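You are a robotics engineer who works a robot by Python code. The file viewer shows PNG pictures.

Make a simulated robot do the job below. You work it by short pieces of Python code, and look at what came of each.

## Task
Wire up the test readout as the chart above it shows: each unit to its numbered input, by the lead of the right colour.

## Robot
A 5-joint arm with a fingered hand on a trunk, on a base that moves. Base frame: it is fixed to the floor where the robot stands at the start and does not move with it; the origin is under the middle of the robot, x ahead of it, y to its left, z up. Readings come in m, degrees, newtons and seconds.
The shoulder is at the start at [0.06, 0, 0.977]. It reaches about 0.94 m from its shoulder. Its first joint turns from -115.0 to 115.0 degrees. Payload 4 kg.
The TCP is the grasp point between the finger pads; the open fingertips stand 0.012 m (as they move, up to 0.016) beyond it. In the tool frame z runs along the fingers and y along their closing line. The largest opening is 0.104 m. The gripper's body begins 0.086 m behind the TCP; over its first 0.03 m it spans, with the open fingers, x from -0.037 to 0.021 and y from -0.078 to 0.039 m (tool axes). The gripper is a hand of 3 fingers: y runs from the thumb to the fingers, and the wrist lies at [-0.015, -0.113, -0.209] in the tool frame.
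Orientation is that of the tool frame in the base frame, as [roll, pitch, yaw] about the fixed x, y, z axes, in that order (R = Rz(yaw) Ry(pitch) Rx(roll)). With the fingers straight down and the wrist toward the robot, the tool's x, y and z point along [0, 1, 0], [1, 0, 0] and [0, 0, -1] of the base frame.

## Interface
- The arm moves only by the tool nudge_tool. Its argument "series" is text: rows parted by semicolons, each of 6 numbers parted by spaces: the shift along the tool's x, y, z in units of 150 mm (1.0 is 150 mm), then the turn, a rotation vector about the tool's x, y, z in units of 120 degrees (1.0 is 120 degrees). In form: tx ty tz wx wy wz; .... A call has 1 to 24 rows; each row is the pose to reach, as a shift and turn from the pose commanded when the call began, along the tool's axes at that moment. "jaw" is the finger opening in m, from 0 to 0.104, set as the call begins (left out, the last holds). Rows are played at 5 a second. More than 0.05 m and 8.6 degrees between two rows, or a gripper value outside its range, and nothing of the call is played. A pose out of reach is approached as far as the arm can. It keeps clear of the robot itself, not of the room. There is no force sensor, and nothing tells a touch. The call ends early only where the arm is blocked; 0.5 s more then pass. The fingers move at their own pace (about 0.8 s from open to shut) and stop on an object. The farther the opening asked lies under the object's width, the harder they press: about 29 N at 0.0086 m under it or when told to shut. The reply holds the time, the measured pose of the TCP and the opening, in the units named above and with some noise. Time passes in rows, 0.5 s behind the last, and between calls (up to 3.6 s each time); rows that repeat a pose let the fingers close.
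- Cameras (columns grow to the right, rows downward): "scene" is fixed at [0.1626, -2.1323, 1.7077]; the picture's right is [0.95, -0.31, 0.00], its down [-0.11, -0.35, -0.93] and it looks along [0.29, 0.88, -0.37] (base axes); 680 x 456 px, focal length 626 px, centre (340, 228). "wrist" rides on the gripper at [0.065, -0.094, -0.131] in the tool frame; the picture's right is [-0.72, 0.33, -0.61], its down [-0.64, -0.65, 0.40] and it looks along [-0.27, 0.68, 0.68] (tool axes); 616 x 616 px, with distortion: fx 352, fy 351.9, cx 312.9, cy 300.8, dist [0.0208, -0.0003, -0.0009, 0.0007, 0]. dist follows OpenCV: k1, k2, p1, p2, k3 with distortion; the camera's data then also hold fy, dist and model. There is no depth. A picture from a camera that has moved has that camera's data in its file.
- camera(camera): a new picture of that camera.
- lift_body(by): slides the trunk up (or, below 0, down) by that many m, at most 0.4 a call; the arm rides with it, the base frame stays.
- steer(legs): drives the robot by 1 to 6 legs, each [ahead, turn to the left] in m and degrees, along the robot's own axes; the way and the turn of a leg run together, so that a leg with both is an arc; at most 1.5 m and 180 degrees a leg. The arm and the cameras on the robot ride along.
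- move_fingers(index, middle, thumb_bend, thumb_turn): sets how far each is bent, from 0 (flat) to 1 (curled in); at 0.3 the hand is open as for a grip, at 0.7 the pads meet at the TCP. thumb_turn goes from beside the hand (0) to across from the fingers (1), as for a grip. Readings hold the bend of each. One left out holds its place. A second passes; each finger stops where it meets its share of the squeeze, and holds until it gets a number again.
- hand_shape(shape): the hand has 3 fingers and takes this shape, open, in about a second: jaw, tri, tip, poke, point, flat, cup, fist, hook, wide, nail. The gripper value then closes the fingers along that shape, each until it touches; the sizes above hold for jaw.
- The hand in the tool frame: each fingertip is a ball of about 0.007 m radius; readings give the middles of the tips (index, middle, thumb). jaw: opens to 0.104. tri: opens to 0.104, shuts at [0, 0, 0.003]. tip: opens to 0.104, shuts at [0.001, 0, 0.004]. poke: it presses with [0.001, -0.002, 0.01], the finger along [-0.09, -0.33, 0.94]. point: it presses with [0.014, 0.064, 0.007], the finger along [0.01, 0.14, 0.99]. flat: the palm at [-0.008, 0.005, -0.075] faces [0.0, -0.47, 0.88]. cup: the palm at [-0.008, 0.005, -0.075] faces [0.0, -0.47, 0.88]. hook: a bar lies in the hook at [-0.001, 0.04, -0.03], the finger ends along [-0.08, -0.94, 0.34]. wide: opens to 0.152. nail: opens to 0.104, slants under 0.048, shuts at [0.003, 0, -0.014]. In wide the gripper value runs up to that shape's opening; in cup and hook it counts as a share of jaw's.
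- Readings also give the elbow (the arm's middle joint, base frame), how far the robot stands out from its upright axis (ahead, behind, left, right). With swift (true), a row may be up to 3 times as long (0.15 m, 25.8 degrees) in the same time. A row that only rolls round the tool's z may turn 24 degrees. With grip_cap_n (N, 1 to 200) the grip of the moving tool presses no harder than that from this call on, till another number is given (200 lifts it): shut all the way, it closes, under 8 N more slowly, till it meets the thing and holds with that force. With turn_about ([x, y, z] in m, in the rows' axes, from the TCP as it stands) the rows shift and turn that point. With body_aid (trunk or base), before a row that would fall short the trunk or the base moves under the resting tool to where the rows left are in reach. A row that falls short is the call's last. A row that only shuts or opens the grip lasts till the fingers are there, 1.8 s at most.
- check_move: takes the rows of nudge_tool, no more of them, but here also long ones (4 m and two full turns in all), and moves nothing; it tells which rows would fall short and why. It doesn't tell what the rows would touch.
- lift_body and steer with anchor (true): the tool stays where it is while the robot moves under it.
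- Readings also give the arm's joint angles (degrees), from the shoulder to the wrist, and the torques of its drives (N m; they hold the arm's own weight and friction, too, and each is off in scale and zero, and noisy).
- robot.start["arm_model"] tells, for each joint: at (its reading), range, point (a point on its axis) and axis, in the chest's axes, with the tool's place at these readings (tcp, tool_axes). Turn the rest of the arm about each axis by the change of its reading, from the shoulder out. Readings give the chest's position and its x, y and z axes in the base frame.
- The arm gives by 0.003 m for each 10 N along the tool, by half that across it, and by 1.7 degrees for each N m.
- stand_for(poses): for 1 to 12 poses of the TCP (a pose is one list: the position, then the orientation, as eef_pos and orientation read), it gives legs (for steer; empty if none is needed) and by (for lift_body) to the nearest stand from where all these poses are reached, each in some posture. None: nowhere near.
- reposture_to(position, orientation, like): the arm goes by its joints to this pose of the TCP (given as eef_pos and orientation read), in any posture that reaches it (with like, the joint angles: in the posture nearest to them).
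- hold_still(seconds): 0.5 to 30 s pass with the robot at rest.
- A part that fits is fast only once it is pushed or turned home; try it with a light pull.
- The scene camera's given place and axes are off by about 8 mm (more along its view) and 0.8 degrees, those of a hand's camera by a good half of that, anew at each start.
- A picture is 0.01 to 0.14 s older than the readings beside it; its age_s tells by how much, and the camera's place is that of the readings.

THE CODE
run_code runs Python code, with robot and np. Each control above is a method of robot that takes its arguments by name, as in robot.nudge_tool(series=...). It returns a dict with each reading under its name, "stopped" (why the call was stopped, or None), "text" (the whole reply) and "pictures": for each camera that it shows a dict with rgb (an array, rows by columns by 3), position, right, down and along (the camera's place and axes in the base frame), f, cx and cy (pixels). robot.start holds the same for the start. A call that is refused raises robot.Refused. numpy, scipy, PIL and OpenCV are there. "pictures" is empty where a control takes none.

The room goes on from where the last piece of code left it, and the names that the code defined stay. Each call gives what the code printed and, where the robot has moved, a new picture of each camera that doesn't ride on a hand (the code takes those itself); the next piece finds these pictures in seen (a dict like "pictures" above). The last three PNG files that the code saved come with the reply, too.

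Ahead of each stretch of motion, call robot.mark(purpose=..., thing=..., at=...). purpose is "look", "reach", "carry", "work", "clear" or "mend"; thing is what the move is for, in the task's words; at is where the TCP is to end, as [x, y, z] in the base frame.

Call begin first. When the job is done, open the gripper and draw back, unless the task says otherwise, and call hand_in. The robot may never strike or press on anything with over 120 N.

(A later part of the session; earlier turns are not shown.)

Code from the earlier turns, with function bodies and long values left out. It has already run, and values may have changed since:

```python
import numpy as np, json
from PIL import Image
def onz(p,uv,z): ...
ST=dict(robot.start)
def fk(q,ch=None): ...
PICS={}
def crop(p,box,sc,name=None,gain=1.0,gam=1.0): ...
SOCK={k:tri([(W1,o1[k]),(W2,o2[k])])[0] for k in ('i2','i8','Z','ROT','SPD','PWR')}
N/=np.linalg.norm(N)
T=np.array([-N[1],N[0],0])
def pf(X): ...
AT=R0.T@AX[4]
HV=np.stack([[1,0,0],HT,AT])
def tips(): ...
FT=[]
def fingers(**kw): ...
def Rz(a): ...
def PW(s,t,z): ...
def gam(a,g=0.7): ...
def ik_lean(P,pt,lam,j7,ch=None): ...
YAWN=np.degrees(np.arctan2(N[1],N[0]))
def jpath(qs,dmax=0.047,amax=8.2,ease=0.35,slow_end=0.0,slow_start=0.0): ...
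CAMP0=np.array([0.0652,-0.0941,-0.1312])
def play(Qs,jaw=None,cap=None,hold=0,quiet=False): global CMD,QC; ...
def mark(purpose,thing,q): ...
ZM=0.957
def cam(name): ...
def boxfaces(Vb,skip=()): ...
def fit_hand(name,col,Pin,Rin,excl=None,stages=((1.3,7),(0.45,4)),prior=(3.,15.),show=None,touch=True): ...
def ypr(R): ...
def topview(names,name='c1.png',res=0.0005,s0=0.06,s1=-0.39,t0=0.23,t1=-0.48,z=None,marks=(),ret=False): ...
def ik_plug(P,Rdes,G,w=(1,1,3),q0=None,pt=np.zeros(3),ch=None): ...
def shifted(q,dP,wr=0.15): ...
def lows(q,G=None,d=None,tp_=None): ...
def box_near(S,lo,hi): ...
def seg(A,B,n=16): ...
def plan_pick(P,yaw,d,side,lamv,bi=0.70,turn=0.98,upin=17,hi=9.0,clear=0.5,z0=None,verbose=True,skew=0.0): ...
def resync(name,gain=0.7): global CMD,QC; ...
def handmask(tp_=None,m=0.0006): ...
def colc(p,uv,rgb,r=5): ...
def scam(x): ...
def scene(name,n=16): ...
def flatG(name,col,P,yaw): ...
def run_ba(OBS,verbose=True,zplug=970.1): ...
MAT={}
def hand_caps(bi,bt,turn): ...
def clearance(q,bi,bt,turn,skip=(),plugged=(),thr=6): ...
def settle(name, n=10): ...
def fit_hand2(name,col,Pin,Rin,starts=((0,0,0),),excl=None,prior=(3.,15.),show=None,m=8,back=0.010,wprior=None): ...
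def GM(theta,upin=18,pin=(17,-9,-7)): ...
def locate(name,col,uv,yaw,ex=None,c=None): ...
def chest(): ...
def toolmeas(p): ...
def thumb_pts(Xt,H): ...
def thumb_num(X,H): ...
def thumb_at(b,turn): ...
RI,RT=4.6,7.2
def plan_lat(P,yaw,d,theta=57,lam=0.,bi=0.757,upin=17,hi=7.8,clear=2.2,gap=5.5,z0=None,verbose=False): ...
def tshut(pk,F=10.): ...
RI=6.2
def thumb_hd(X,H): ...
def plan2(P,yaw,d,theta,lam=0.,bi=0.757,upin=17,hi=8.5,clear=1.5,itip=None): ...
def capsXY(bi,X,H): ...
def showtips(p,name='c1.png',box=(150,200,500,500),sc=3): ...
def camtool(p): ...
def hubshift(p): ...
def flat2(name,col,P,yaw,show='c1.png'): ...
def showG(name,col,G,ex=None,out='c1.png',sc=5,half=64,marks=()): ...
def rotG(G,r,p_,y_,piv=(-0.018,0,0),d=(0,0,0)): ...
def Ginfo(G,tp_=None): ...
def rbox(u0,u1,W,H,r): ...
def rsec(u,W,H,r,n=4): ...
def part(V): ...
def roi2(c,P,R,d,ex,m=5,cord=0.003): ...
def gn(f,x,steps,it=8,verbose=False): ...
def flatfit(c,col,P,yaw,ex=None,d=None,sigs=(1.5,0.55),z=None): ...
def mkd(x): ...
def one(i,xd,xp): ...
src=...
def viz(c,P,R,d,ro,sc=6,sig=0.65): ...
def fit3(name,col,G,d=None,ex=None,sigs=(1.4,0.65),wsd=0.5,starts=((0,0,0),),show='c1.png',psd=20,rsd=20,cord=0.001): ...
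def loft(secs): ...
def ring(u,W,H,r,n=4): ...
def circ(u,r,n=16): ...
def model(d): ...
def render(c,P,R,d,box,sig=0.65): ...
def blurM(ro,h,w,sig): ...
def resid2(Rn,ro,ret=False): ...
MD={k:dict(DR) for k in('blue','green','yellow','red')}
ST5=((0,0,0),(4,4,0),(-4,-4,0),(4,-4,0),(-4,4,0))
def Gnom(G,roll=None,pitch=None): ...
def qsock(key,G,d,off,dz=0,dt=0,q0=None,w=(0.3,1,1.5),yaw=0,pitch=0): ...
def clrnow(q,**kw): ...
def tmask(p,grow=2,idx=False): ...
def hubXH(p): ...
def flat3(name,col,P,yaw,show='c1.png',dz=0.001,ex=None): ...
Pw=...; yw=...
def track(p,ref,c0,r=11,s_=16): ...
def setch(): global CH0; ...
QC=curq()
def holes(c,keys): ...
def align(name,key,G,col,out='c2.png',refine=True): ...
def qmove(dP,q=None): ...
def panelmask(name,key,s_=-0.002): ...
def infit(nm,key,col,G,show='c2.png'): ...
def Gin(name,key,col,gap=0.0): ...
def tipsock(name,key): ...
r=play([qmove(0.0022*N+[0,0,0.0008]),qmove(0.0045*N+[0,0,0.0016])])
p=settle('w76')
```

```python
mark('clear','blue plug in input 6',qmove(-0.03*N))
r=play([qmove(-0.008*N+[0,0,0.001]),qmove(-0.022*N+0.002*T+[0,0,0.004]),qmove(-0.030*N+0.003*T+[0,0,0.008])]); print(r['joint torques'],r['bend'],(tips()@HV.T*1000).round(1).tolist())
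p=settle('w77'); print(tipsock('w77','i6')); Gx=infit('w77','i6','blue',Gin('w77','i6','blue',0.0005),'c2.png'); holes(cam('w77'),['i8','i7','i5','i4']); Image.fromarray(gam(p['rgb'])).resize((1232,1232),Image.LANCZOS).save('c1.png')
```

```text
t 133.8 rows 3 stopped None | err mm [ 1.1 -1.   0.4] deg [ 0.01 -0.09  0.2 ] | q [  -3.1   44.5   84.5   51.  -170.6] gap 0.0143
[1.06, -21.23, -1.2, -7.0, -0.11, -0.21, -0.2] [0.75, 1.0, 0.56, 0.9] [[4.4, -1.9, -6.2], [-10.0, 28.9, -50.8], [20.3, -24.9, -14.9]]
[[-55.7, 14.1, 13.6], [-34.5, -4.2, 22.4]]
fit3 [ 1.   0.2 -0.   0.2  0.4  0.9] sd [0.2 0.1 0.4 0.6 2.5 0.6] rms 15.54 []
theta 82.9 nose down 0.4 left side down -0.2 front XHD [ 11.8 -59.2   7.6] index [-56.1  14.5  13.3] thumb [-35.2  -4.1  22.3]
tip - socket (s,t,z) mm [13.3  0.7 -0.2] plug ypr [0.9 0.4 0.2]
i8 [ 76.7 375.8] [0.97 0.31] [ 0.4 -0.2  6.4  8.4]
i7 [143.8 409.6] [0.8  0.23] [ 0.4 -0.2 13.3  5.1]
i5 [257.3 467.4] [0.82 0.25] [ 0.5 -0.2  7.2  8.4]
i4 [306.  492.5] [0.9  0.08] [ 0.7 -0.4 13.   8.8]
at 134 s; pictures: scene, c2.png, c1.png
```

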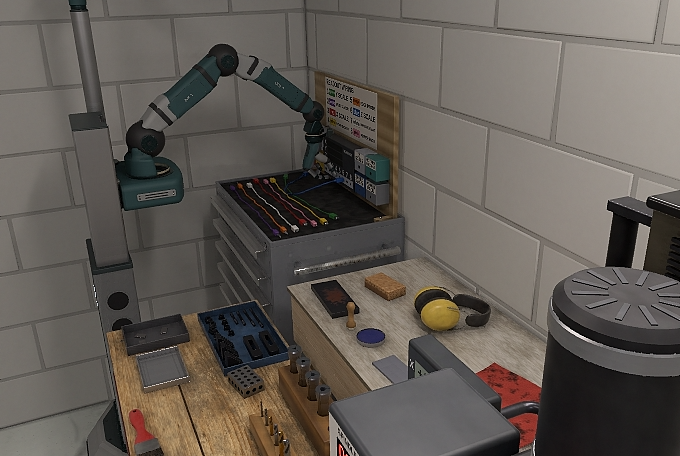

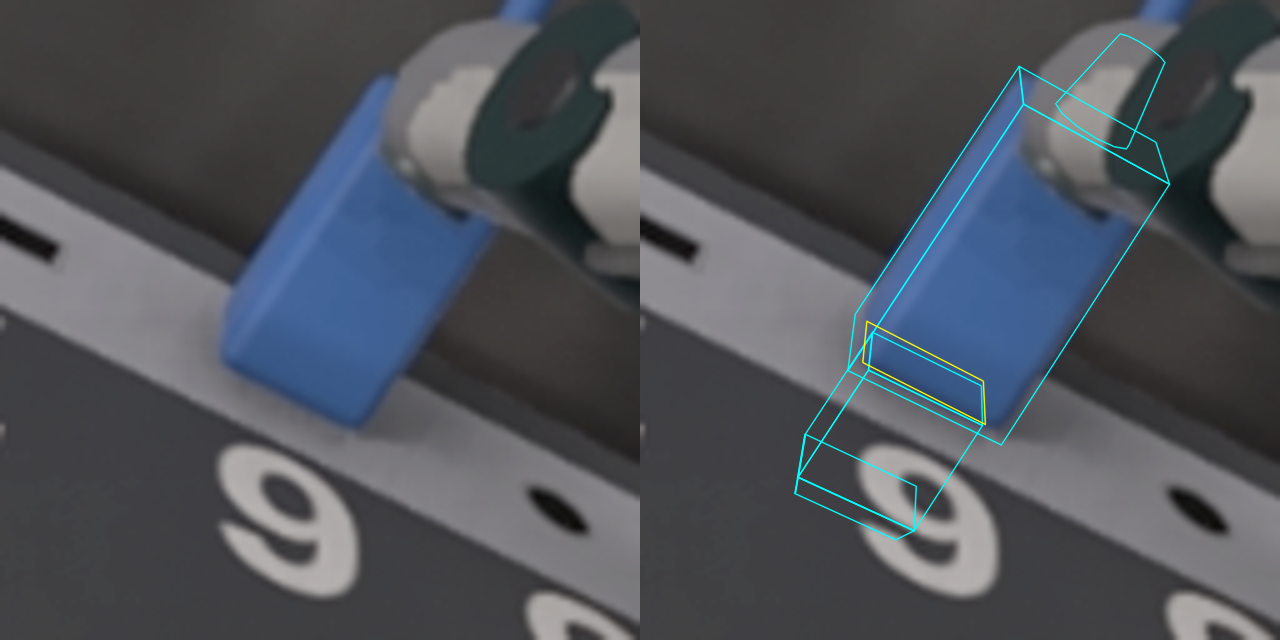

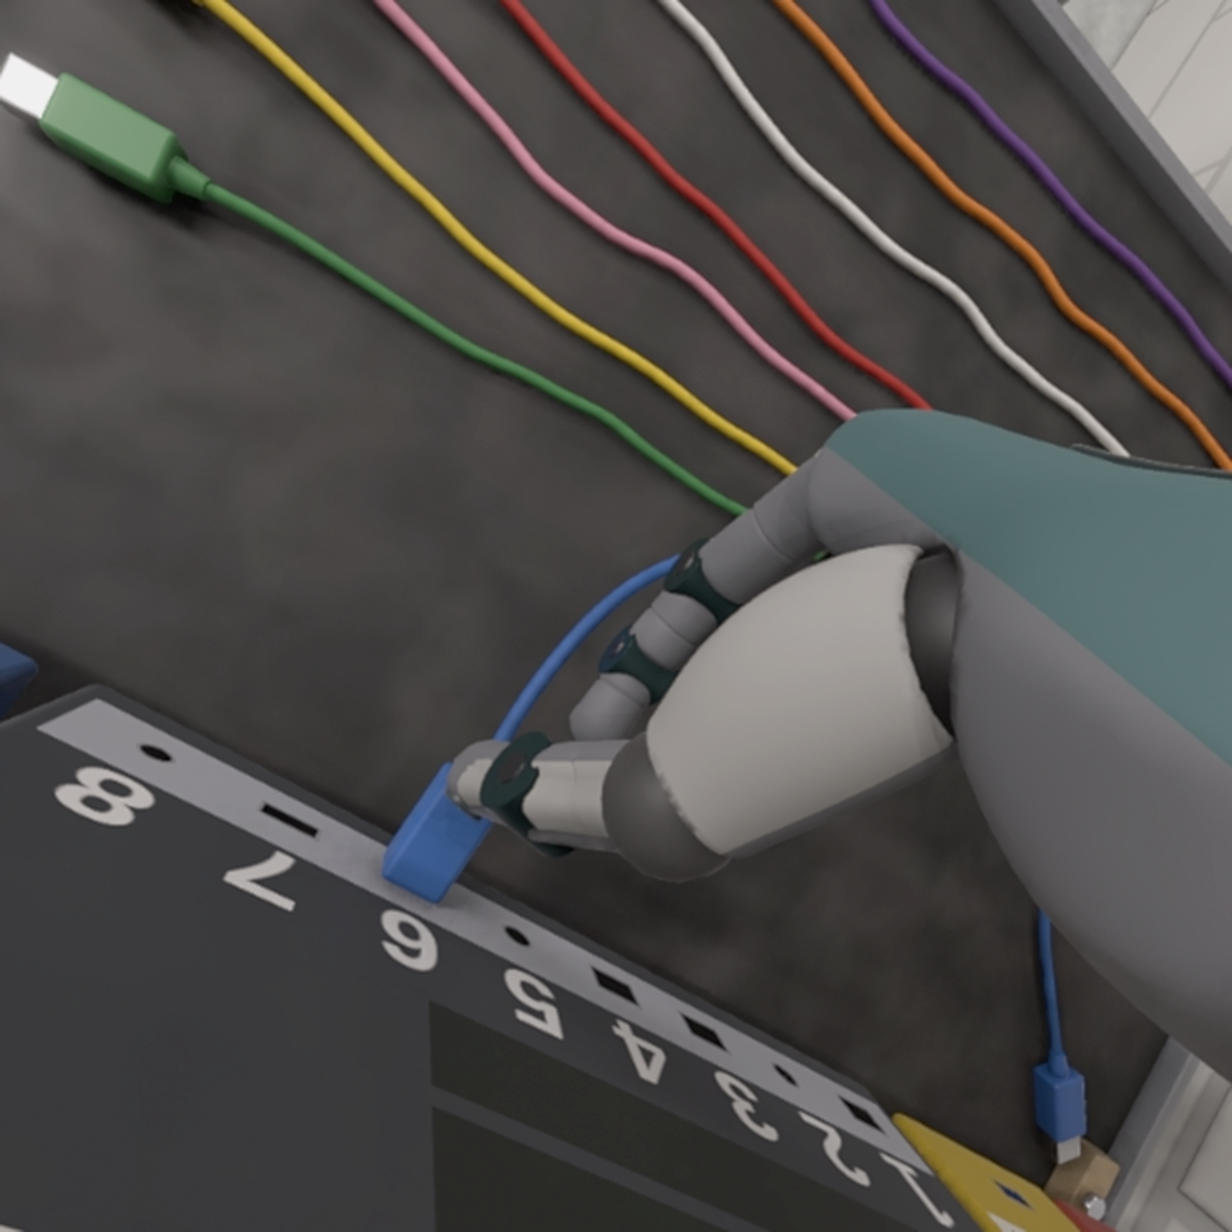

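```python
PLUG=['i6']; MAT.pop('blueR',None)
c=cam('w77'); C=onz(c,(530,551),ZM+0.013); B=onz(c,(529,529),ZM+0.010); y=np.degrees(np.arctan2(*(C-B)[1::-1])); P=C+Rz(y)@[0.014,0,0]
P,y,e=flatfit(c,'blue',P,y,d=MD['blue'],sigs=(1.5,.65),z=ZM+0.0065); P[2]=ZM+0.006; print(pf(P),y-YAWN,e); MAT['blueL']=(P,y)
for uv in[(528,592),(543,571),(558,582),(555,600)]: print('foot',pf(onz(c,uv,ZM+0.016)).round(3))
crop(c,(480,440,616,616),6,'c1.png',gam=0.6)
It=(5.4,-1.0,-5.6)
for th in(85,):
  for lam in(0,5,10,15):
    pk=plan2(P,y,MD['blue'],th,lam,bi=.757,hi=9.5,clear=1.5,itip=It,upin=21); print(th,lam,pk['q'].round(1),round(pk['th'],1),pk['a'].round(2),clr(pk['q'],.757,41,-6,skip=('blueL',),thr=4))
s=scene('s48'); crop(s,(215,150,400,245),7,'c2.png',gam=0.7)
```

```text
[-0.006   0.1341  0.9659] 20.281011507680617 16.473470604718386
foot [0.009 0.141 0.976]
foot [-0.013  0.145  0.976]
foot [-0.011  0.168  0.976]
foot [0.004 0.175 0.976]
85 0 [ -29.9   72.6   42.7   64.7 -165.3] 85.0 [ 0.  0. -1.] [(2.5, 'idx1', 'mat'), (2.6, 'th1', 'mat'), (3.8, 'idx2', 'mat')]
85 5 [ -29.9   67.7   53.2   54.1 -165.3] 85.0 [ 0.09  0.01 -1.  ] [(2.2, 'th1', 'mat'), (2.5, 'idx2', 'mat'), (2.6, 'idx1', 'mat')]
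85 10 [ -29.9   64.1   61.3   44.5 -165.2] 85.0 [ 0.17  0.03 -0.98] [(1.1, 'idx2', 'mat'), (1.8, 'th1', 'mat'), (2.2, 'idx1', 'mat'), (2.4, 'mid3', 'greenL.nose'), (3.7, 'mid3', 'mat'), (3.8, 'idx3', 'mat')]
85 15 [ -29.9   61.5   68.1   35.4 -165. ] 85.0 [ 0.26  0.04 -0.97] [(-1.0, 'mid3', 'greenL.nose'), (-0.3, 'idx2', 'mat'), (0.2, 'idx3', 'mat'), (0.6, 'mid3', 'greenL'), (0.8, 'idx1', 'mat'), (1.0, 'mid3', 'mat'), (1.4, 'th1', 'mat'), (1.8, 'mid2', 'mat')]
at 134 s; pictures: c1.png, c2.png
```

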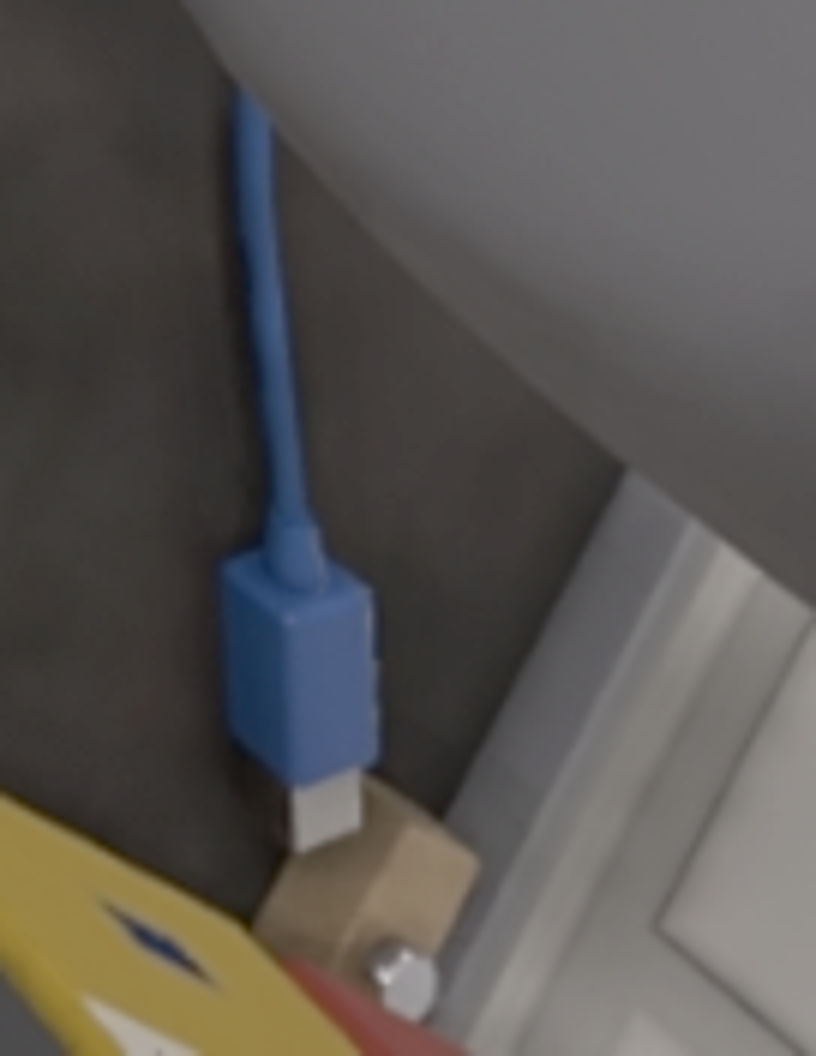

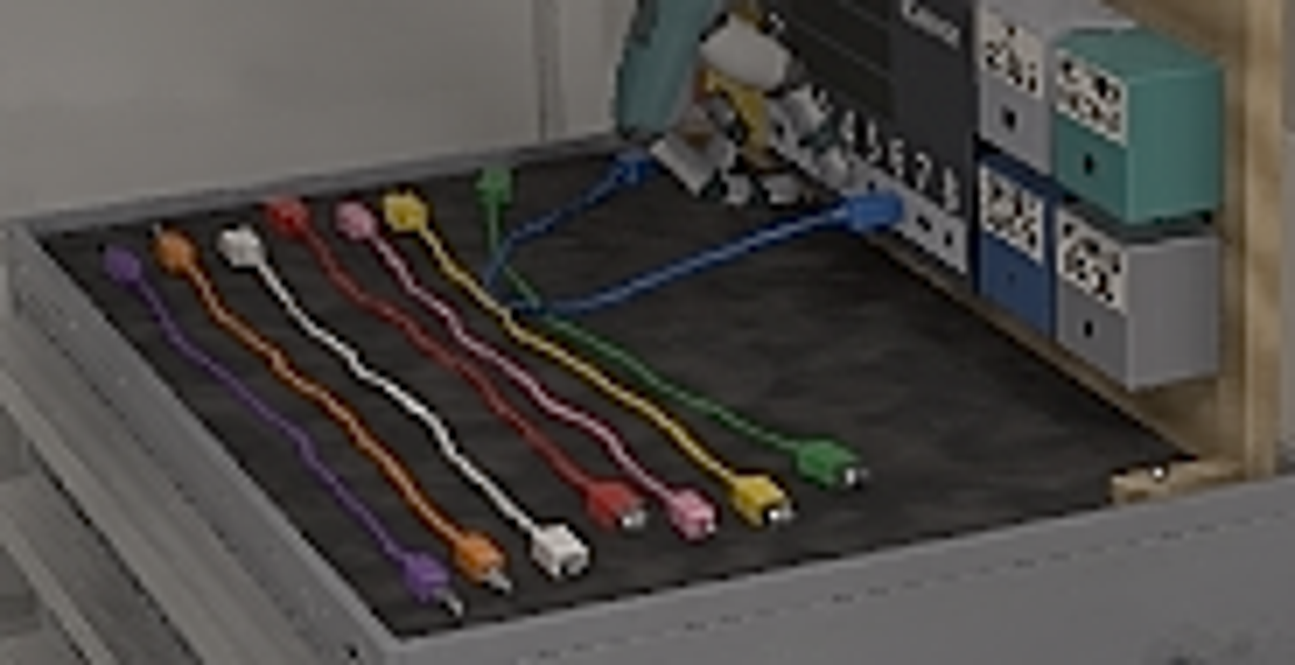

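```python
It=np.array((5.4,-1.0,-5.6)); it_=HV.T@It/1000; TH=85.
def uhand(q):
    u=fk(q)[1]@HV.T@-np.array([np.cos(np.radians(TH)),np.sin(np.radians(TH)),0]); return np.degrees(np.arctan2(u[1],u[0]))-YAWN
def thpos(q,X=(48,-3,-10)): P_,R_=fk(q); return pf(P_+R_@HV.T@np.array(X)/1000).round(4)
for lam in(8,10,12):
    qS=ik_lean(PW(-0.031,0.147,ZM+0.0092),it_,lam,170.5)[0]; qE=ik_lean(PW(-0.031,0.124,ZM+0.0092),it_,lam,170.5)[0]
    print(lam,qS.round(1),round(uhand(qS),1),round(uhand(qE),1),thpos(qS),clr(qS,.757,48,-3,thr=4),'\n   ',clr(qE,.757,48,-3,thr=4,skip=('blueL',)))
```

```text
8 [-29.1  64.4  60.7  46.9 170.5] 43.8 42.1 [-0.0035  0.1146  0.9747] [(-0.2, 'idx2', 'blueL.boot'), (0.2, 'idx2', 'blueL'), (0.9, 'idx1', 'blueL'), (1.4, 'idx2', 'mat'), (2.1, 'th1', 'blueL'), (2.3, 'idx1', 'mat'), (3.1, 'mid3', 'mat'), (3.2, 'idx1', 'blueL.boot'), (3.8, 'th1', 'mat'), (3.9, 'mid2', 'mat')] 
    [(1.4, 'idx2', 'mat'), (2.3, 'idx1', 'mat'), (3.1, 'mid3', 'mat'), (3.8, 'th1', 'mat'), (3.9, 'mid2', 'mat')]
10 [-29.1  63.2  63.6  43.2 170.5] 43.8 42.2 [-0.0036  0.1145  0.975 ] [(-0.3, 'idx2', 'blueL.boot'), (0.2, 'idx2', 'blueL'), (0.8, 'idx2', 'mat'), (0.9, 'idx1', 'blueL'), (1.7, 'mid3', 'mat'), (1.9, 'idx1', 'mat'), (2.2, 'th1', 'blueL'), (2.5, 'mid2', 'mat'), (2.9, 'mid3', 'greenL'), (3.2, 'idx1', 'blueL.boot'), (3.7, 'idx3', 'mat')] 
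    [(0.8, 'idx2', 'mat'), (1.7, 'mid3', 'mat'), (1.9, 'idx1', 'mat'), (2.5, 'mid2', 'mat'), (3.7, 'idx3', 'mat')]
12 [-29.1  62.1  66.3  39.5 170.5] 43.9 42.3 [-0.0038  0.1144  0.9753] [(-0.3, 'idx2', 'blueL.boot'), (0.2, 'idx2', 'blueL'), (0.2, 'mid3', 'mat'), (0.3, 'idx2', 'mat'), (0.9, 'idx1', 'blueL'), (1.0, 'mid2', 'mat'), (1.4, 'idx1', 'mat'), (1.4, 'mid3', 'greenL'), (2.2, 'th1', 'blueL'), (2.3, 'idx3', 'mat'), (3.2, 'idx1', 'blueL.boot')] 
    [(0.2, 'mid3', 'mat'), (0.3, 'idx2', 'mat'), (1.0, 'mid2', 'mat'), (1.4, 'idx1', 'mat'), (2.3, 'idx3', 'mat')]
at 134 s; pictures: none, as the robot has not moved
```

```python
r=robot.camera(camera='scene'); Image.fromarray(r['pictures']['scene']['rgb']).resize((1360,912),Image.LANCZOS).save('c1.png')
r=robot.camera(camera='wrist'); Image.fromarray(gam(r['pictures']['wrist']['rgb'],0.7)).resize((1232,1232),Image.LANCZOS).save('c2.png')
print(r['text'][:1500])
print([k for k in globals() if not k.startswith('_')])
print(list(PICS.keys()))
```

```text
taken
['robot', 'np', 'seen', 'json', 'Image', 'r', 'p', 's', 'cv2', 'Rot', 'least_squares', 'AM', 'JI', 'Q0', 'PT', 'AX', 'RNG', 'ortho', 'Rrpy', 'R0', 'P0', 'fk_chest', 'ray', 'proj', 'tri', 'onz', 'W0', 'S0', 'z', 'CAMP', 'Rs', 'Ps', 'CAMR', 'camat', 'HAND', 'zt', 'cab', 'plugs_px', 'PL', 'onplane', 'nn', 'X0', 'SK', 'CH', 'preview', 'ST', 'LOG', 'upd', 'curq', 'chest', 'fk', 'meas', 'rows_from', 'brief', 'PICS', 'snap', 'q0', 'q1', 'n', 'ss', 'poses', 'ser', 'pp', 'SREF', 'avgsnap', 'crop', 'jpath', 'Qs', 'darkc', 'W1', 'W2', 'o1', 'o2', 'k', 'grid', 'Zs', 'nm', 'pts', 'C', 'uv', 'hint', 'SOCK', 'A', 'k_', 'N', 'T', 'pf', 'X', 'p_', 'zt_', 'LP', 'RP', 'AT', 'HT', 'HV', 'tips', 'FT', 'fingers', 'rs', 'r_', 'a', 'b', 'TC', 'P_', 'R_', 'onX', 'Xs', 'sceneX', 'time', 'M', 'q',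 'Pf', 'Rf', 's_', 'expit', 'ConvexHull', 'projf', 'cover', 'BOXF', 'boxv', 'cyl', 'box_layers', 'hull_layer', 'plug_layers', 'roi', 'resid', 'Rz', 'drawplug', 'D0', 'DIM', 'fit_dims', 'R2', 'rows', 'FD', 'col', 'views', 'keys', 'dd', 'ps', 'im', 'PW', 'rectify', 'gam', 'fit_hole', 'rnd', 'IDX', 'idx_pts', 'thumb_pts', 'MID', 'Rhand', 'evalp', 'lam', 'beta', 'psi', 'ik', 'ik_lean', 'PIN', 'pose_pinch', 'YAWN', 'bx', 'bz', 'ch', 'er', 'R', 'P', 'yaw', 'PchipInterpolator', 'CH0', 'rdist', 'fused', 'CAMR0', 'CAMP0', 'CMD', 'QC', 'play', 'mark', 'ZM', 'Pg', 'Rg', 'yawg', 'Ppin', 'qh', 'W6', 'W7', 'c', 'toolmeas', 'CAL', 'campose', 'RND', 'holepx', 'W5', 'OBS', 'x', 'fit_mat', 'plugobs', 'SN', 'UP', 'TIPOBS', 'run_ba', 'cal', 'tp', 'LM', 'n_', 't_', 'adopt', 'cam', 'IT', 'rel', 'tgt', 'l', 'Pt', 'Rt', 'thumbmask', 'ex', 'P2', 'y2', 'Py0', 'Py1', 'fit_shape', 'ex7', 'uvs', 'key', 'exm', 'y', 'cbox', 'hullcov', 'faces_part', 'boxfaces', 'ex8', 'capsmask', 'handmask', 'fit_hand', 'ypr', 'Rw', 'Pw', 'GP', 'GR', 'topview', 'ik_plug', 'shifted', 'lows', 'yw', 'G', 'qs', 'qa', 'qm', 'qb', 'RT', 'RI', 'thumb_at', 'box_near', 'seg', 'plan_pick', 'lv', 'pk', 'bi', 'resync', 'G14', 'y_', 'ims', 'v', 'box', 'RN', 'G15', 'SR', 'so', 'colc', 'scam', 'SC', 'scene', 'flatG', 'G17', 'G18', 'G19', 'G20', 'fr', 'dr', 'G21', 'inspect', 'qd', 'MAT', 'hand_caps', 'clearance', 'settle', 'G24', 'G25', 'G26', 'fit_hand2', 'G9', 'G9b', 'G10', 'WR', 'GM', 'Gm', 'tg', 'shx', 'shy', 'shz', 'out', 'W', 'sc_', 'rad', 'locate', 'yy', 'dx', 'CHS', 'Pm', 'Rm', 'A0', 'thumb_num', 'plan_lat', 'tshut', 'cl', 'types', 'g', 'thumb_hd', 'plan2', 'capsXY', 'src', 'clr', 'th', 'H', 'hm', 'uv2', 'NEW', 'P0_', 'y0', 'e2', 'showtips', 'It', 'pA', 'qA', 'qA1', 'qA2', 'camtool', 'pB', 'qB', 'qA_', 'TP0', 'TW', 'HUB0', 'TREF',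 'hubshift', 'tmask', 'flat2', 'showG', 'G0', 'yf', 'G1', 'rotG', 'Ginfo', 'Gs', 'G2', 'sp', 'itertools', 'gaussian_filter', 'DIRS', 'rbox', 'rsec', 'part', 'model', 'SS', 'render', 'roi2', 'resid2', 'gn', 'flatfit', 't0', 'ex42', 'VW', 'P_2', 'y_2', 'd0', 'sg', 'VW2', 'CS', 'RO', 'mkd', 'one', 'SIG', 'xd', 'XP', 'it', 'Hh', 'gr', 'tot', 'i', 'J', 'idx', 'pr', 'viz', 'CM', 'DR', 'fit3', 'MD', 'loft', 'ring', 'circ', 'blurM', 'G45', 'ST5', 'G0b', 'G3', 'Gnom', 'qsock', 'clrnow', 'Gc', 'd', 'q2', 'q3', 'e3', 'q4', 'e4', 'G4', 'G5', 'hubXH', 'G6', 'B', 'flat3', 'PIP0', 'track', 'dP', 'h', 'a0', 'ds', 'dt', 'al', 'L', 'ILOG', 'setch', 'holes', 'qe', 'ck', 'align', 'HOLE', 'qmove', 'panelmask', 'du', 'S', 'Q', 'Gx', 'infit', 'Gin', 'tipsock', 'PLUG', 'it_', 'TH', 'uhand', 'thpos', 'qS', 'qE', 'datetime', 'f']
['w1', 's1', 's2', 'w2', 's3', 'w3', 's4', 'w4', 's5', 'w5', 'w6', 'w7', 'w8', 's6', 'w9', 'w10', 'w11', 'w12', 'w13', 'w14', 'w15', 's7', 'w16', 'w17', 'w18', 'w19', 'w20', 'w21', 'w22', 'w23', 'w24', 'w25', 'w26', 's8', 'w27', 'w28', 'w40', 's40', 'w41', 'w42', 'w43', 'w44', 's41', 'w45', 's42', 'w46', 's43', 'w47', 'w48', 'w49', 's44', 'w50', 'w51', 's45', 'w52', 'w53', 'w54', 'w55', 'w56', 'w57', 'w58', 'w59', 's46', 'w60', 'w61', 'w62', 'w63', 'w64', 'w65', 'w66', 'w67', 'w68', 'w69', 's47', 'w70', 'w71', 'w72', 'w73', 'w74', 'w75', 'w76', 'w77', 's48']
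at 134 s; pictures: c1.png, c2.png
```

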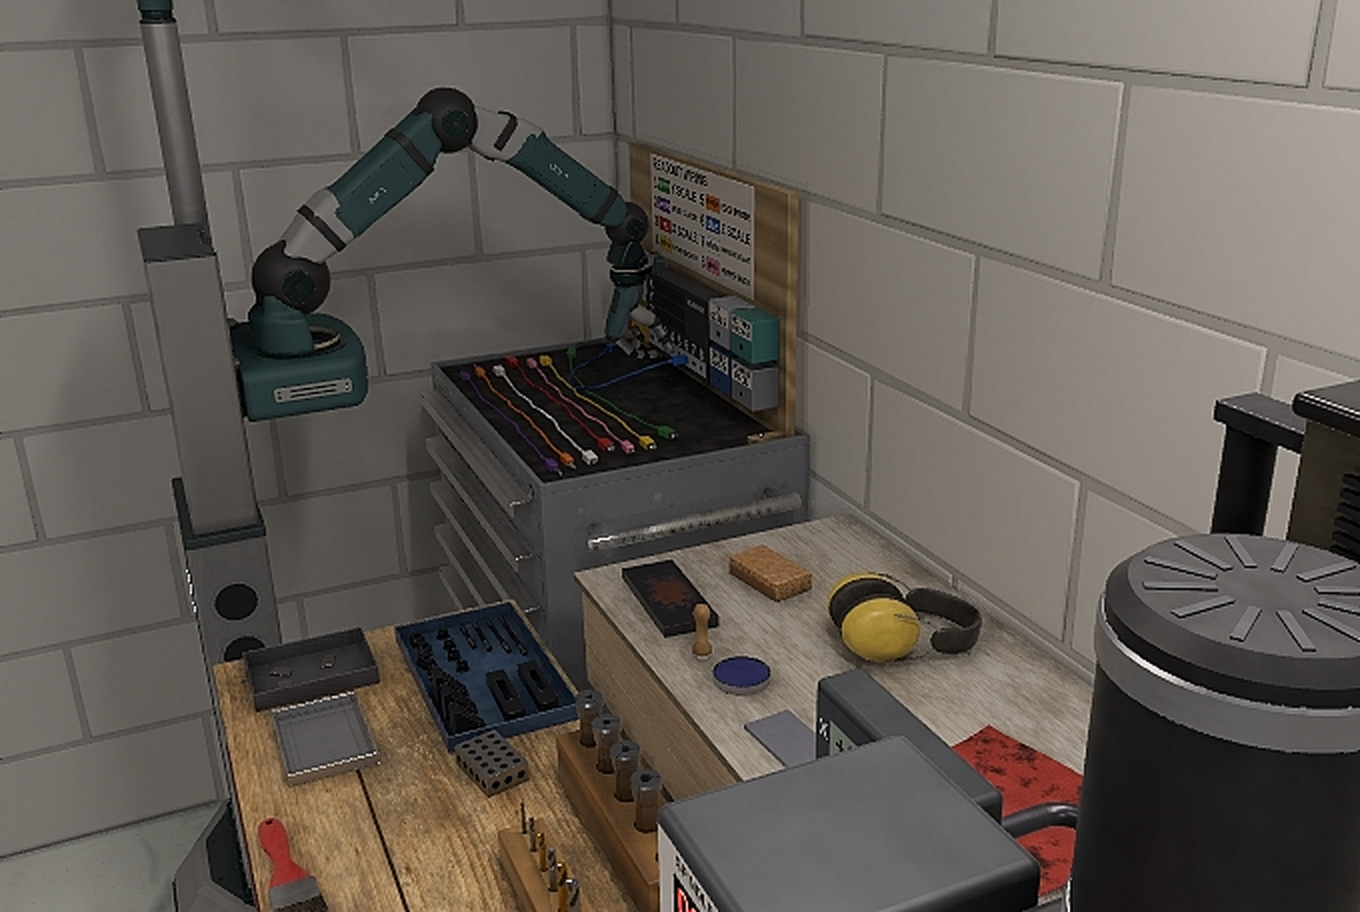

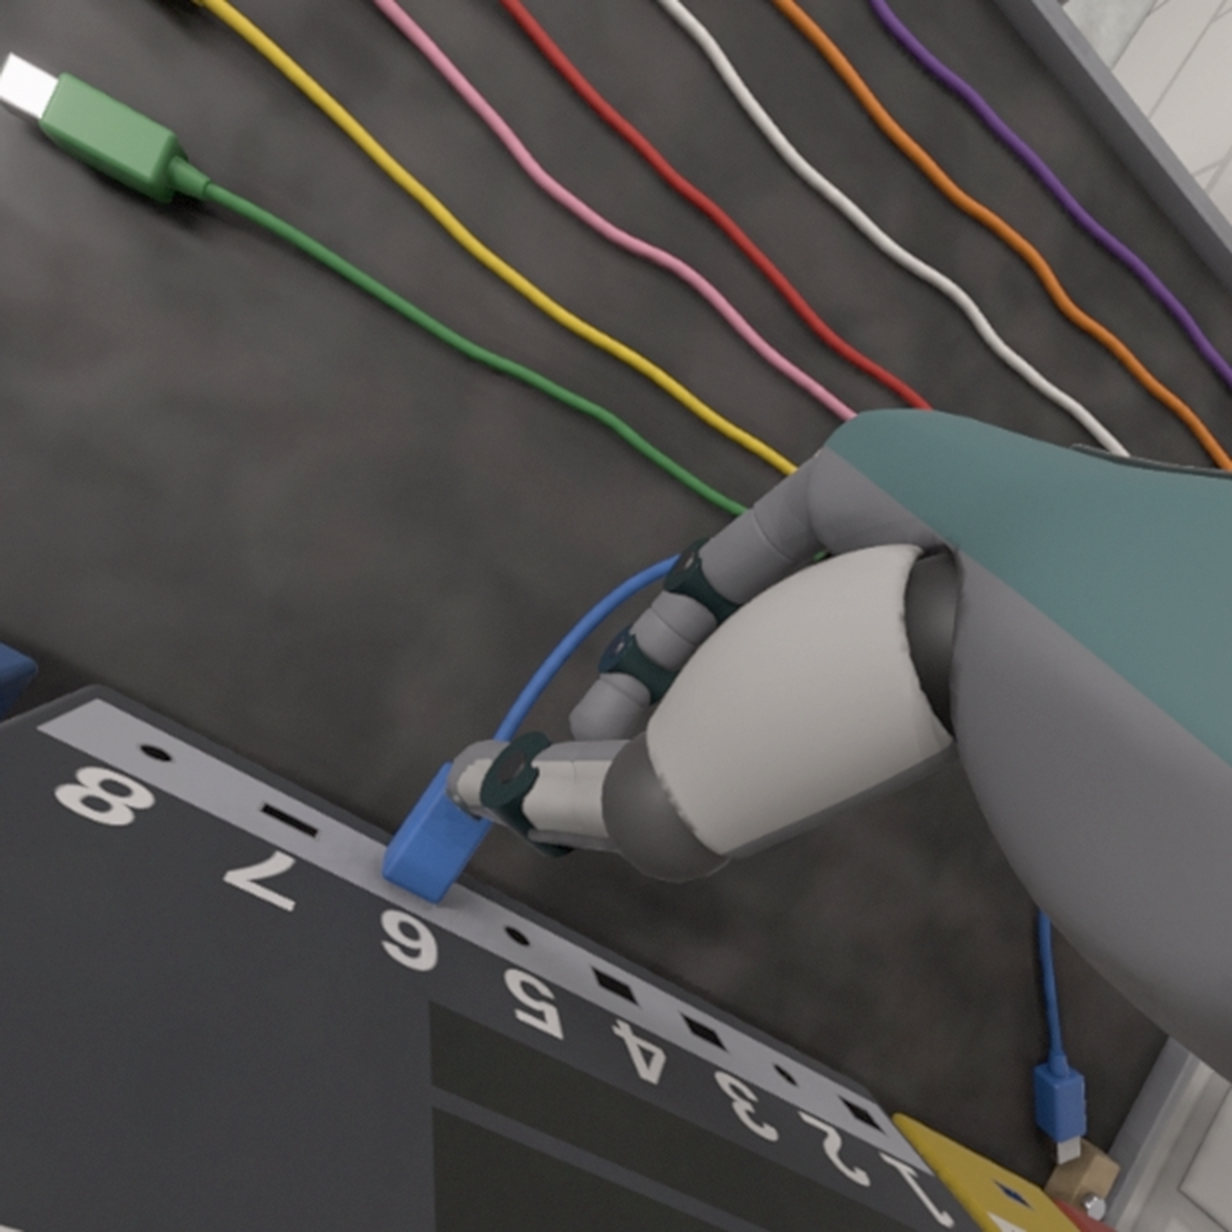

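```python
print(src[:6000] if isinstance(src,str) else src)
print(HV,AT,It,it_,TH,RI,RT,ST5)
print(tipsock('w77','i6'), (tips()@HV.T*1000).round(1), ST['bend'])
print(qS,qE,QC)
for b,t in FT[-30:]: print(b,(t@HV.T*1000).round(1).tolist())
```

```text
    I=c['rgb'][V,U].astype(float); gn_=170/np.percentile(I.max(1),95); I=I@CM*gn_
    al=((U-b[0])*e[0]+(V-b[1])*e[1])/30
    return dict(box=box,sel=sel,Bg=Bg,I=I,al=al,gain=gn_,U=U,V=V)

[[ 1.      0.      0.    ]
 [ 0.      0.7986 -0.6018]
 [-0.      0.6018  0.7986]] [-0.      0.6018  0.7986] [ 5.4 -1.  -5.6] [ 0.0054 -0.0042 -0.0039] 85.0 6.2 7.2 ((0, 0, 0), (4, 4, 0), (-4, -4, 0), (4, -4, 0), (-4, 4, 0))
[[-55.7, 14.1, 13.6], [-34.5, -4.2, 22.4]] [[  4.4  -1.9  -6.2]
 [-10.   28.9 -50.8]
 [ 20.3 -24.9 -14.9]] [0.75, 1.0, 0.56, 0.9]
[-29.0599  62.1486  66.3064  39.5451 170.5   ] [-27.4006  60.3716  69.9658  37.6626 170.5   ] [  -3.1687   44.4616   84.6123   50.9658 -170.3472]
[0.74, 1.0, 0.53, 0.98] [[5.0, -1.9, -2.9], [-10.0, 28.9, -50.8], [2.7, -34.1, -22.1]]
[0.74, 1.0, 0.58, 0.99] [[6.6, -0.6, -2.7], [-10.0, 28.9, -50.8], [2.8, -25.7, -13.5]]
[0.74, 1.0, 0.49, 0.99] [[5.2, 0.5, -3.8], [-10.0, 28.9, -50.8], [2.0, -34.4, -20.9]]
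[0.74, 1.0, 0.58, 1.0] [[5.0, -0.3, -2.6], [-10.0, 28.9, -50.8], [1.4, -24.1, -12.8]]
[0.73, 1.0, 0.59, 1.0] [[6.1, 1.8, -0.0], [-10.0, 28.9, -50.8], [3.3, -21.2, -11.9]]
[0.77, 1.0, 0.54, 1.0] [[5.3, -2.2, -9.0], [-10.0, 28.9, -50.8], [-4.6, -28.6, -16.8]]
[0.75, 1.0, 0.48, 0.97] [[4.9, -1.6, -4.7], [-10.0, 28.9, -50.8], [5.1, -36.1, -23.6]]
[0.77, 1.0, 0.51, 0.97] [[5.0, -2.3, -10.4], [-10.0, 28.9, -50.8], [4.9, -33.6, -22.7]]
[0.77, 1.0, 0.56, 0.98] [[5.1, -0.7, -9.2], [-10.0, 28.9, -50.8], [6.0, -28.9, -15.8]]
[0.78, 1.0, 0.56, 0.98] [[4.8, -0.0, -13.9], [-10.0, 28.9, -50.8], [4.3, -29.2, -15.5]]
[0.75, 1.0, 0.53, 0.98] [[5.0, -1.8, -6.5], [-10.0, 28.9, -50.8], [4.3, -32.7, -21.6]]
[0.75, 1.0, 0.7, 0.89] [[6.4, -1.1, -6.1], [-10.0, 28.9, -50.8], [21.7, -10.3, -4.5]]
[0.75, 1.0, 0.71, 0.82] [[6.4, -1.1, -6.1], [-10.0, 28.9, -50.8], [29.9, -7.7, -5.8]]
[0.76, 1.0, 0.69, 0.79] [[6.2, -1.2, -8.3], [-10.0, 28.9, -50.8], [37.0, -9.8, -8.9]]
[0.76, 1.0, 0.42, 0.79] [[6.2, -1.2, -8.3], [-10.0, 28.9, -50.8], [37.7, -7.7, -8.7]]
[0.76, 1.0, 0.67, 0.85] [[4.7, -0.3, -7.9], [-10.0, 28.9, -50.8], [30.2, -13.7, -10.1]]
[0.76, 1.0, 0.69, 0.84] [[4.7, -0.3, -7.9], [-10.0, 28.9, -50.8], [29.3, -13.4, -8.0]]
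[0.73, 1.0, 0.7, 0.83] [[7.1, 4.4, 1.9], [-10.0, 28.9, -50.8], [30.9, -5.8, -3.5]]
[0.76, 1.0, 0.72, 0.78] [[4.8, -0.9, -7.3], [-10.0, 28.9, -50.8], [35.3, -7.9, -5.6]]
[0.75, 1.0, 0.69, 0.78] [[5.0, -0.8, -4.9], [-10.0, 28.9, -50.8], [34.5, -8.8, -7.0]]
[0.75, 1.0, 0.68, 0.8] [[5.3, 0.2, -5.0], [-10.0, 28.9, -50.8], [33.4, -9.6, -7.7]]
[0.75, 1.0, 0.69, 0.74] [[5.0, -1.6, -5.0], [-10.0, 28.9, -50.8], [41.8, -7.4, -9.0]]
[0.75, 1.0, 0.67, 0.81] [[5.0, -1.5, -6.4], [-10.0, 28.9, -50.8], [33.6, -8.3, -7.9]]
[0.77, 1.0, 0.69, 0.87] [[4.6, -1.2, -10.9], [-10.0, 28.9, -50.8], [28.5, -5.6, -6.2]]
[0.75, 1.0, 0.69, 0.74] [[5.3, -1.5, -6.8], [-10.0, 28.9, -50.8], [40.4, -6.3, -8.0]]
[0.75, 1.0, 0.67, 0.8] [[5.3, -1.3, -4.7], [-10.0, 28.9, -50.8], [34.0, -6.1, -6.7]]
[0.75, 1.0, 0.75, 0.88] [[5.4, -1.0, -6.8], [-10.0, 28.9, -50.8], [31.1, -0.0, -5.3]]
[0.76, 1.0, 0.75, 0.72] [[4.6, -4.6, -8.6], [-10.0, 28.9, -50.8], [44.5, 3.1, -7.4]]
[0.75, 1.0, 0.73, 0.83] [[5.4, -0.8, -5.7], [-10.0, 28.9, -50.8], [31.8, 0.5, -5.9]]
[0.75, 1.0, 0.62, 0.82] [[5.4, -0.8, -5.7], [-10.0, 28.9, -50.8], [30.3, -12.6, -9.6]]
at 134 s; pictures: none, as the robot has not moved
```

```python
print(clr(qS,0.757,50,-5,skip=('blueL',))); print(clr(qE,0.757,50,-5,skip=('blueL',)))
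print(MAT)
def axq(s,t,z,lam,j7):
    "roll-axis point at TCP depth placed at (s,t,z)"
    return ik_lean(PW(s,t,z),AXP,lam,j7)[0]
wr=np.array([-0.015,-0.113,-0.209]); AXP=wr-AT*(wr@AT); print('AXP',HV@AXP*1000, HV@wr*1000)
P_,R_=fk(QC); print(pf(P_+R_@AXP), pf(fk(qS)[0]+fk(qS)[1]@AXP))
print(HV@CAMP0*1000)
```

```text
(q, bi, X, H, skip=(), plugged=(), thr=6)
[(0.2, 'mid3', 'mat'), (0.3, 'idx2', 'mat'), (1.0, 'mid2', 'mat'), (1.4, 'idx1', 'mat'), (1.4, 'mid3', 'greenL'), (2.3, 'idx3', 'mat'), (5.1, 'mid3', 'greenL.nose')]
[(0.2, 'mid3', 'mat'), (0.3, 'idx2', 'mat'), (1.0, 'mid2', 'mat'), (1.4, 'idx1', 'mat'), (2.3, 'idx3', 'mat')]
{'blueL': (array([0.7764, 0.2194, 0.9659]), np.float64(26.49130941751319)), 'yellowL': (array([0.6181, 0.1936, 0.9659]), np.float64(94.73273351532275)), 'greenL': (array([0.6815, 0.2196, 0.9659]), np.float64(72.80797668963785)), 'pinkL': (array([0.5889, 0.1865, 0.9664]), np.float64(97.22501234049096)), 'redL': (array([0.555 , 0.2114, 0.9659]), np.float64(95.78052527254411)), 'whiteL': (array([0.5207, 0.1654, 0.9659]), np.float64(96.04191580430117)), 'orangeL': (array([0.4854, 0.1689, 0.9664]), np.float64(95.93218047925828)), 'purpleL': (array([0.455 , 0.1539, 0.9664]), np.float64(96.07556476205076)), 'whiteR': (array([ 0.5775, -0.3559,  0.9659]), np.float64(-83.29388614904921)), 'greenR': (array([ 0.7277, -0.293 ,  0.9659]), np.float64(-72.74554447906839)), 'yellowR': (array([ 0.6816, -0.3269,  0.9659]), np.float64(-83.47527496457609)), 'pinkR': (array([ 0.6476, -0.3337,  0.9664]), np.float64(-82.6493456626265)), 'redR': (array([ 0.6153, -0.3108,  0.9659]), np.float64(-83.78178712645163)), 'orangeR': (array([ 0.5414, -0.3513,  0.9664]), np.float64(-84.43055812629363)), 'purpleR': (array([ 0.5141, -0.3663,  0.9664]), np.float64(-83.44064261006139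))}
AXP [-15.0054  35.5344  -0.    ] [ -15.       35.5344 -234.9194]
[-0.0915 -0.1518  1.0376] [-0.0705  0.1411  0.9554]
[  65.2       3.8071 -161.4133]
at 134 s; pictures: none, as the robot has not moved
```

```python
def pathclr(Qs,X=48,H=-5,skip=(),thr=6,bi=0.757):
    w={}
    for i,q in enumerate(Qs):
        for d_,a_,b_ in clr(q,bi,X,H,skip=skip,plugged=PLUG,thr=thr):
            if (a_,b_) not in w or d_<w[(a_,b_)][0]: w[(a_,b_)]=(float(d_),i)
    return sorted([(v[0],k[0],k[1],v[1]) for k,v in w.items()])
qh=shifted(qS,[0,0,0.04]-0.012*N)
Qs=jpath([QC,axq(-0.115,-0.135,1.075,0,-150),axq(-0.135,0.0,1.085,2,0),axq(-0.115,0.125,1.05,6,140),qh],slow_start=0.012,slow_end=0.015)
print(len(Qs),pathclr(Qs,20,-25,thr=15))
mark('reach','blue lead, free plug',qE)
r=play(Qs)
r=fingers(thumb_bend=0.702,thumb_turn=0.58)
p=settle('w78'); crop(p,(0,0,616,616),2,'c1.png',gam=0.7)
```

```text
40 [(8.8, 'th1', 'units', 39)]
t 138.3 rows 20 stopped None | err mm [ 0.4 -1.2  0.6] deg [ 0.02 -0.05  0.02] | q [-19.6  36.8  89.4  51.7   3. ] gap 0.014
t 142.7 rows 20 stopped None | err mm [ 0.3 -0.3 -1.4] deg [-0.06  0.05  0.15] | q [-29.5  56.1  71.2  40.8 170.6] gap 0.014
bend [0.75, 1.0, 0.72, 0.72] stopped None gap 0.0224 
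 tips tool [[4.9, -4.3, -3.9], [-10.0, -7.5, -57.9], [42.1, -10.1, -3.0]] 
 XHD [[4.9, -1.1, -5.7], [-10.0, 28.9, -50.8], [42.1, -6.3, -8.5]]
at 144 s; pictures: scene, c1.png
```

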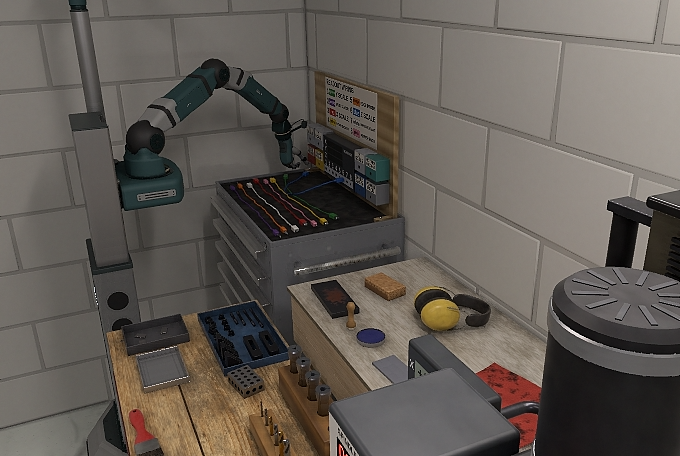

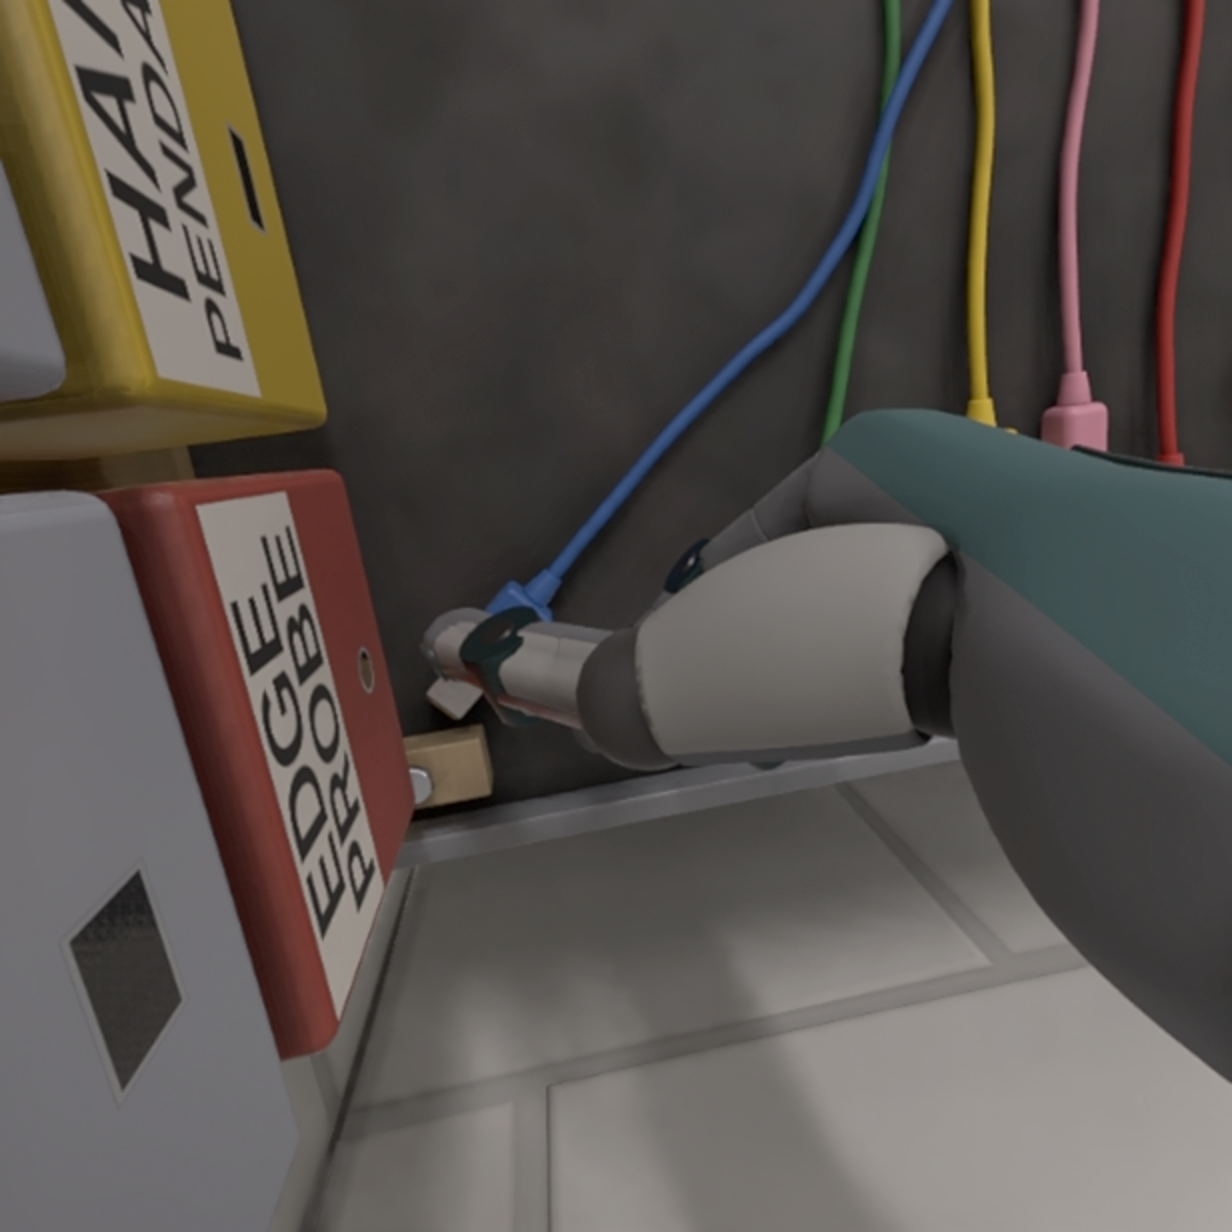

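```python
p=PICS['w78']; print(p['st']['bend'],(np.array(p['st']['fingertips'])@HV.T*1000).round(1), hubXH(p))
c=cam('w78'); holes(c,['EDG','HND'])
for uv in ([221,357],[268,297]): print(pf(onz(c,np.array(uv,float),ZM+0.008)).round(4))
G,(Pw,yw)=flat3('w78','blue',*MAT['blueL']); print(pf(Pw).round(4),yw-YAWN)
crop(p,(170,240,330,420),6,'c2.png',gam=0.7)
```

```text
Traceback (most recent call last):
  File "code132", line 1, in <module>
    p=PICS['w78']; print(p['st']['bend'],(np.array(p['st']['fingertips'])@HV.T*1000).round(1), hubXH(p))
                         ~~~~~~~^^^^^^^^
KeyError: 'bend'
at 144 s; pictures: none, as the robot has not moved
```

```python
p=PICS['w78']; print((np.array(p['st']['fingertips'])@HV.T*1000).round(1), hubXH(p))
c=cam('w78'); holes(c,['EDG','HND'])
for uv in ([221,357],[268,297]): print(pf(onz(c,np.array(uv,float),ZM+0.008)).round(4))
G,(Pw,yw)=flat3('w78','blue',*MAT['blueL']); print(pf(Pw).round(4),yw-YAWN)
crop(p,(170,240,330,420),6,'c2.png',gam=0.7)
```

```text
[[  4.9  -1.1  -5.7]
 [-10.   28.9 -50.8]
 [ 42.1  -6.3  -8.5]] [41.3 -3.5]
EDG [181.8 334. ] [0.83 0.22] [ 0.4 -1.   6.9  8.4]
HND [122.   88.4] [1.15 1.44] [ 0.1 -0.8 13.3  5.3]
[-0.0004  0.1531  0.9679]
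[-0.0326  0.1229  0.9679]
flat: moved [1.2 0.7] 6.1 rms 17.7
theta 102.6 nose down 11.9 left side down 0.7 front XHD [ 36.7 -13.8  40.1] index [-28.4  27.8  41.2] thumb [-16.1  -7.5  46.2]
[-0.0052  0.1352  0.9669] 26.395051899290866
at 144 s; pictures: c1.png, c2.png
```

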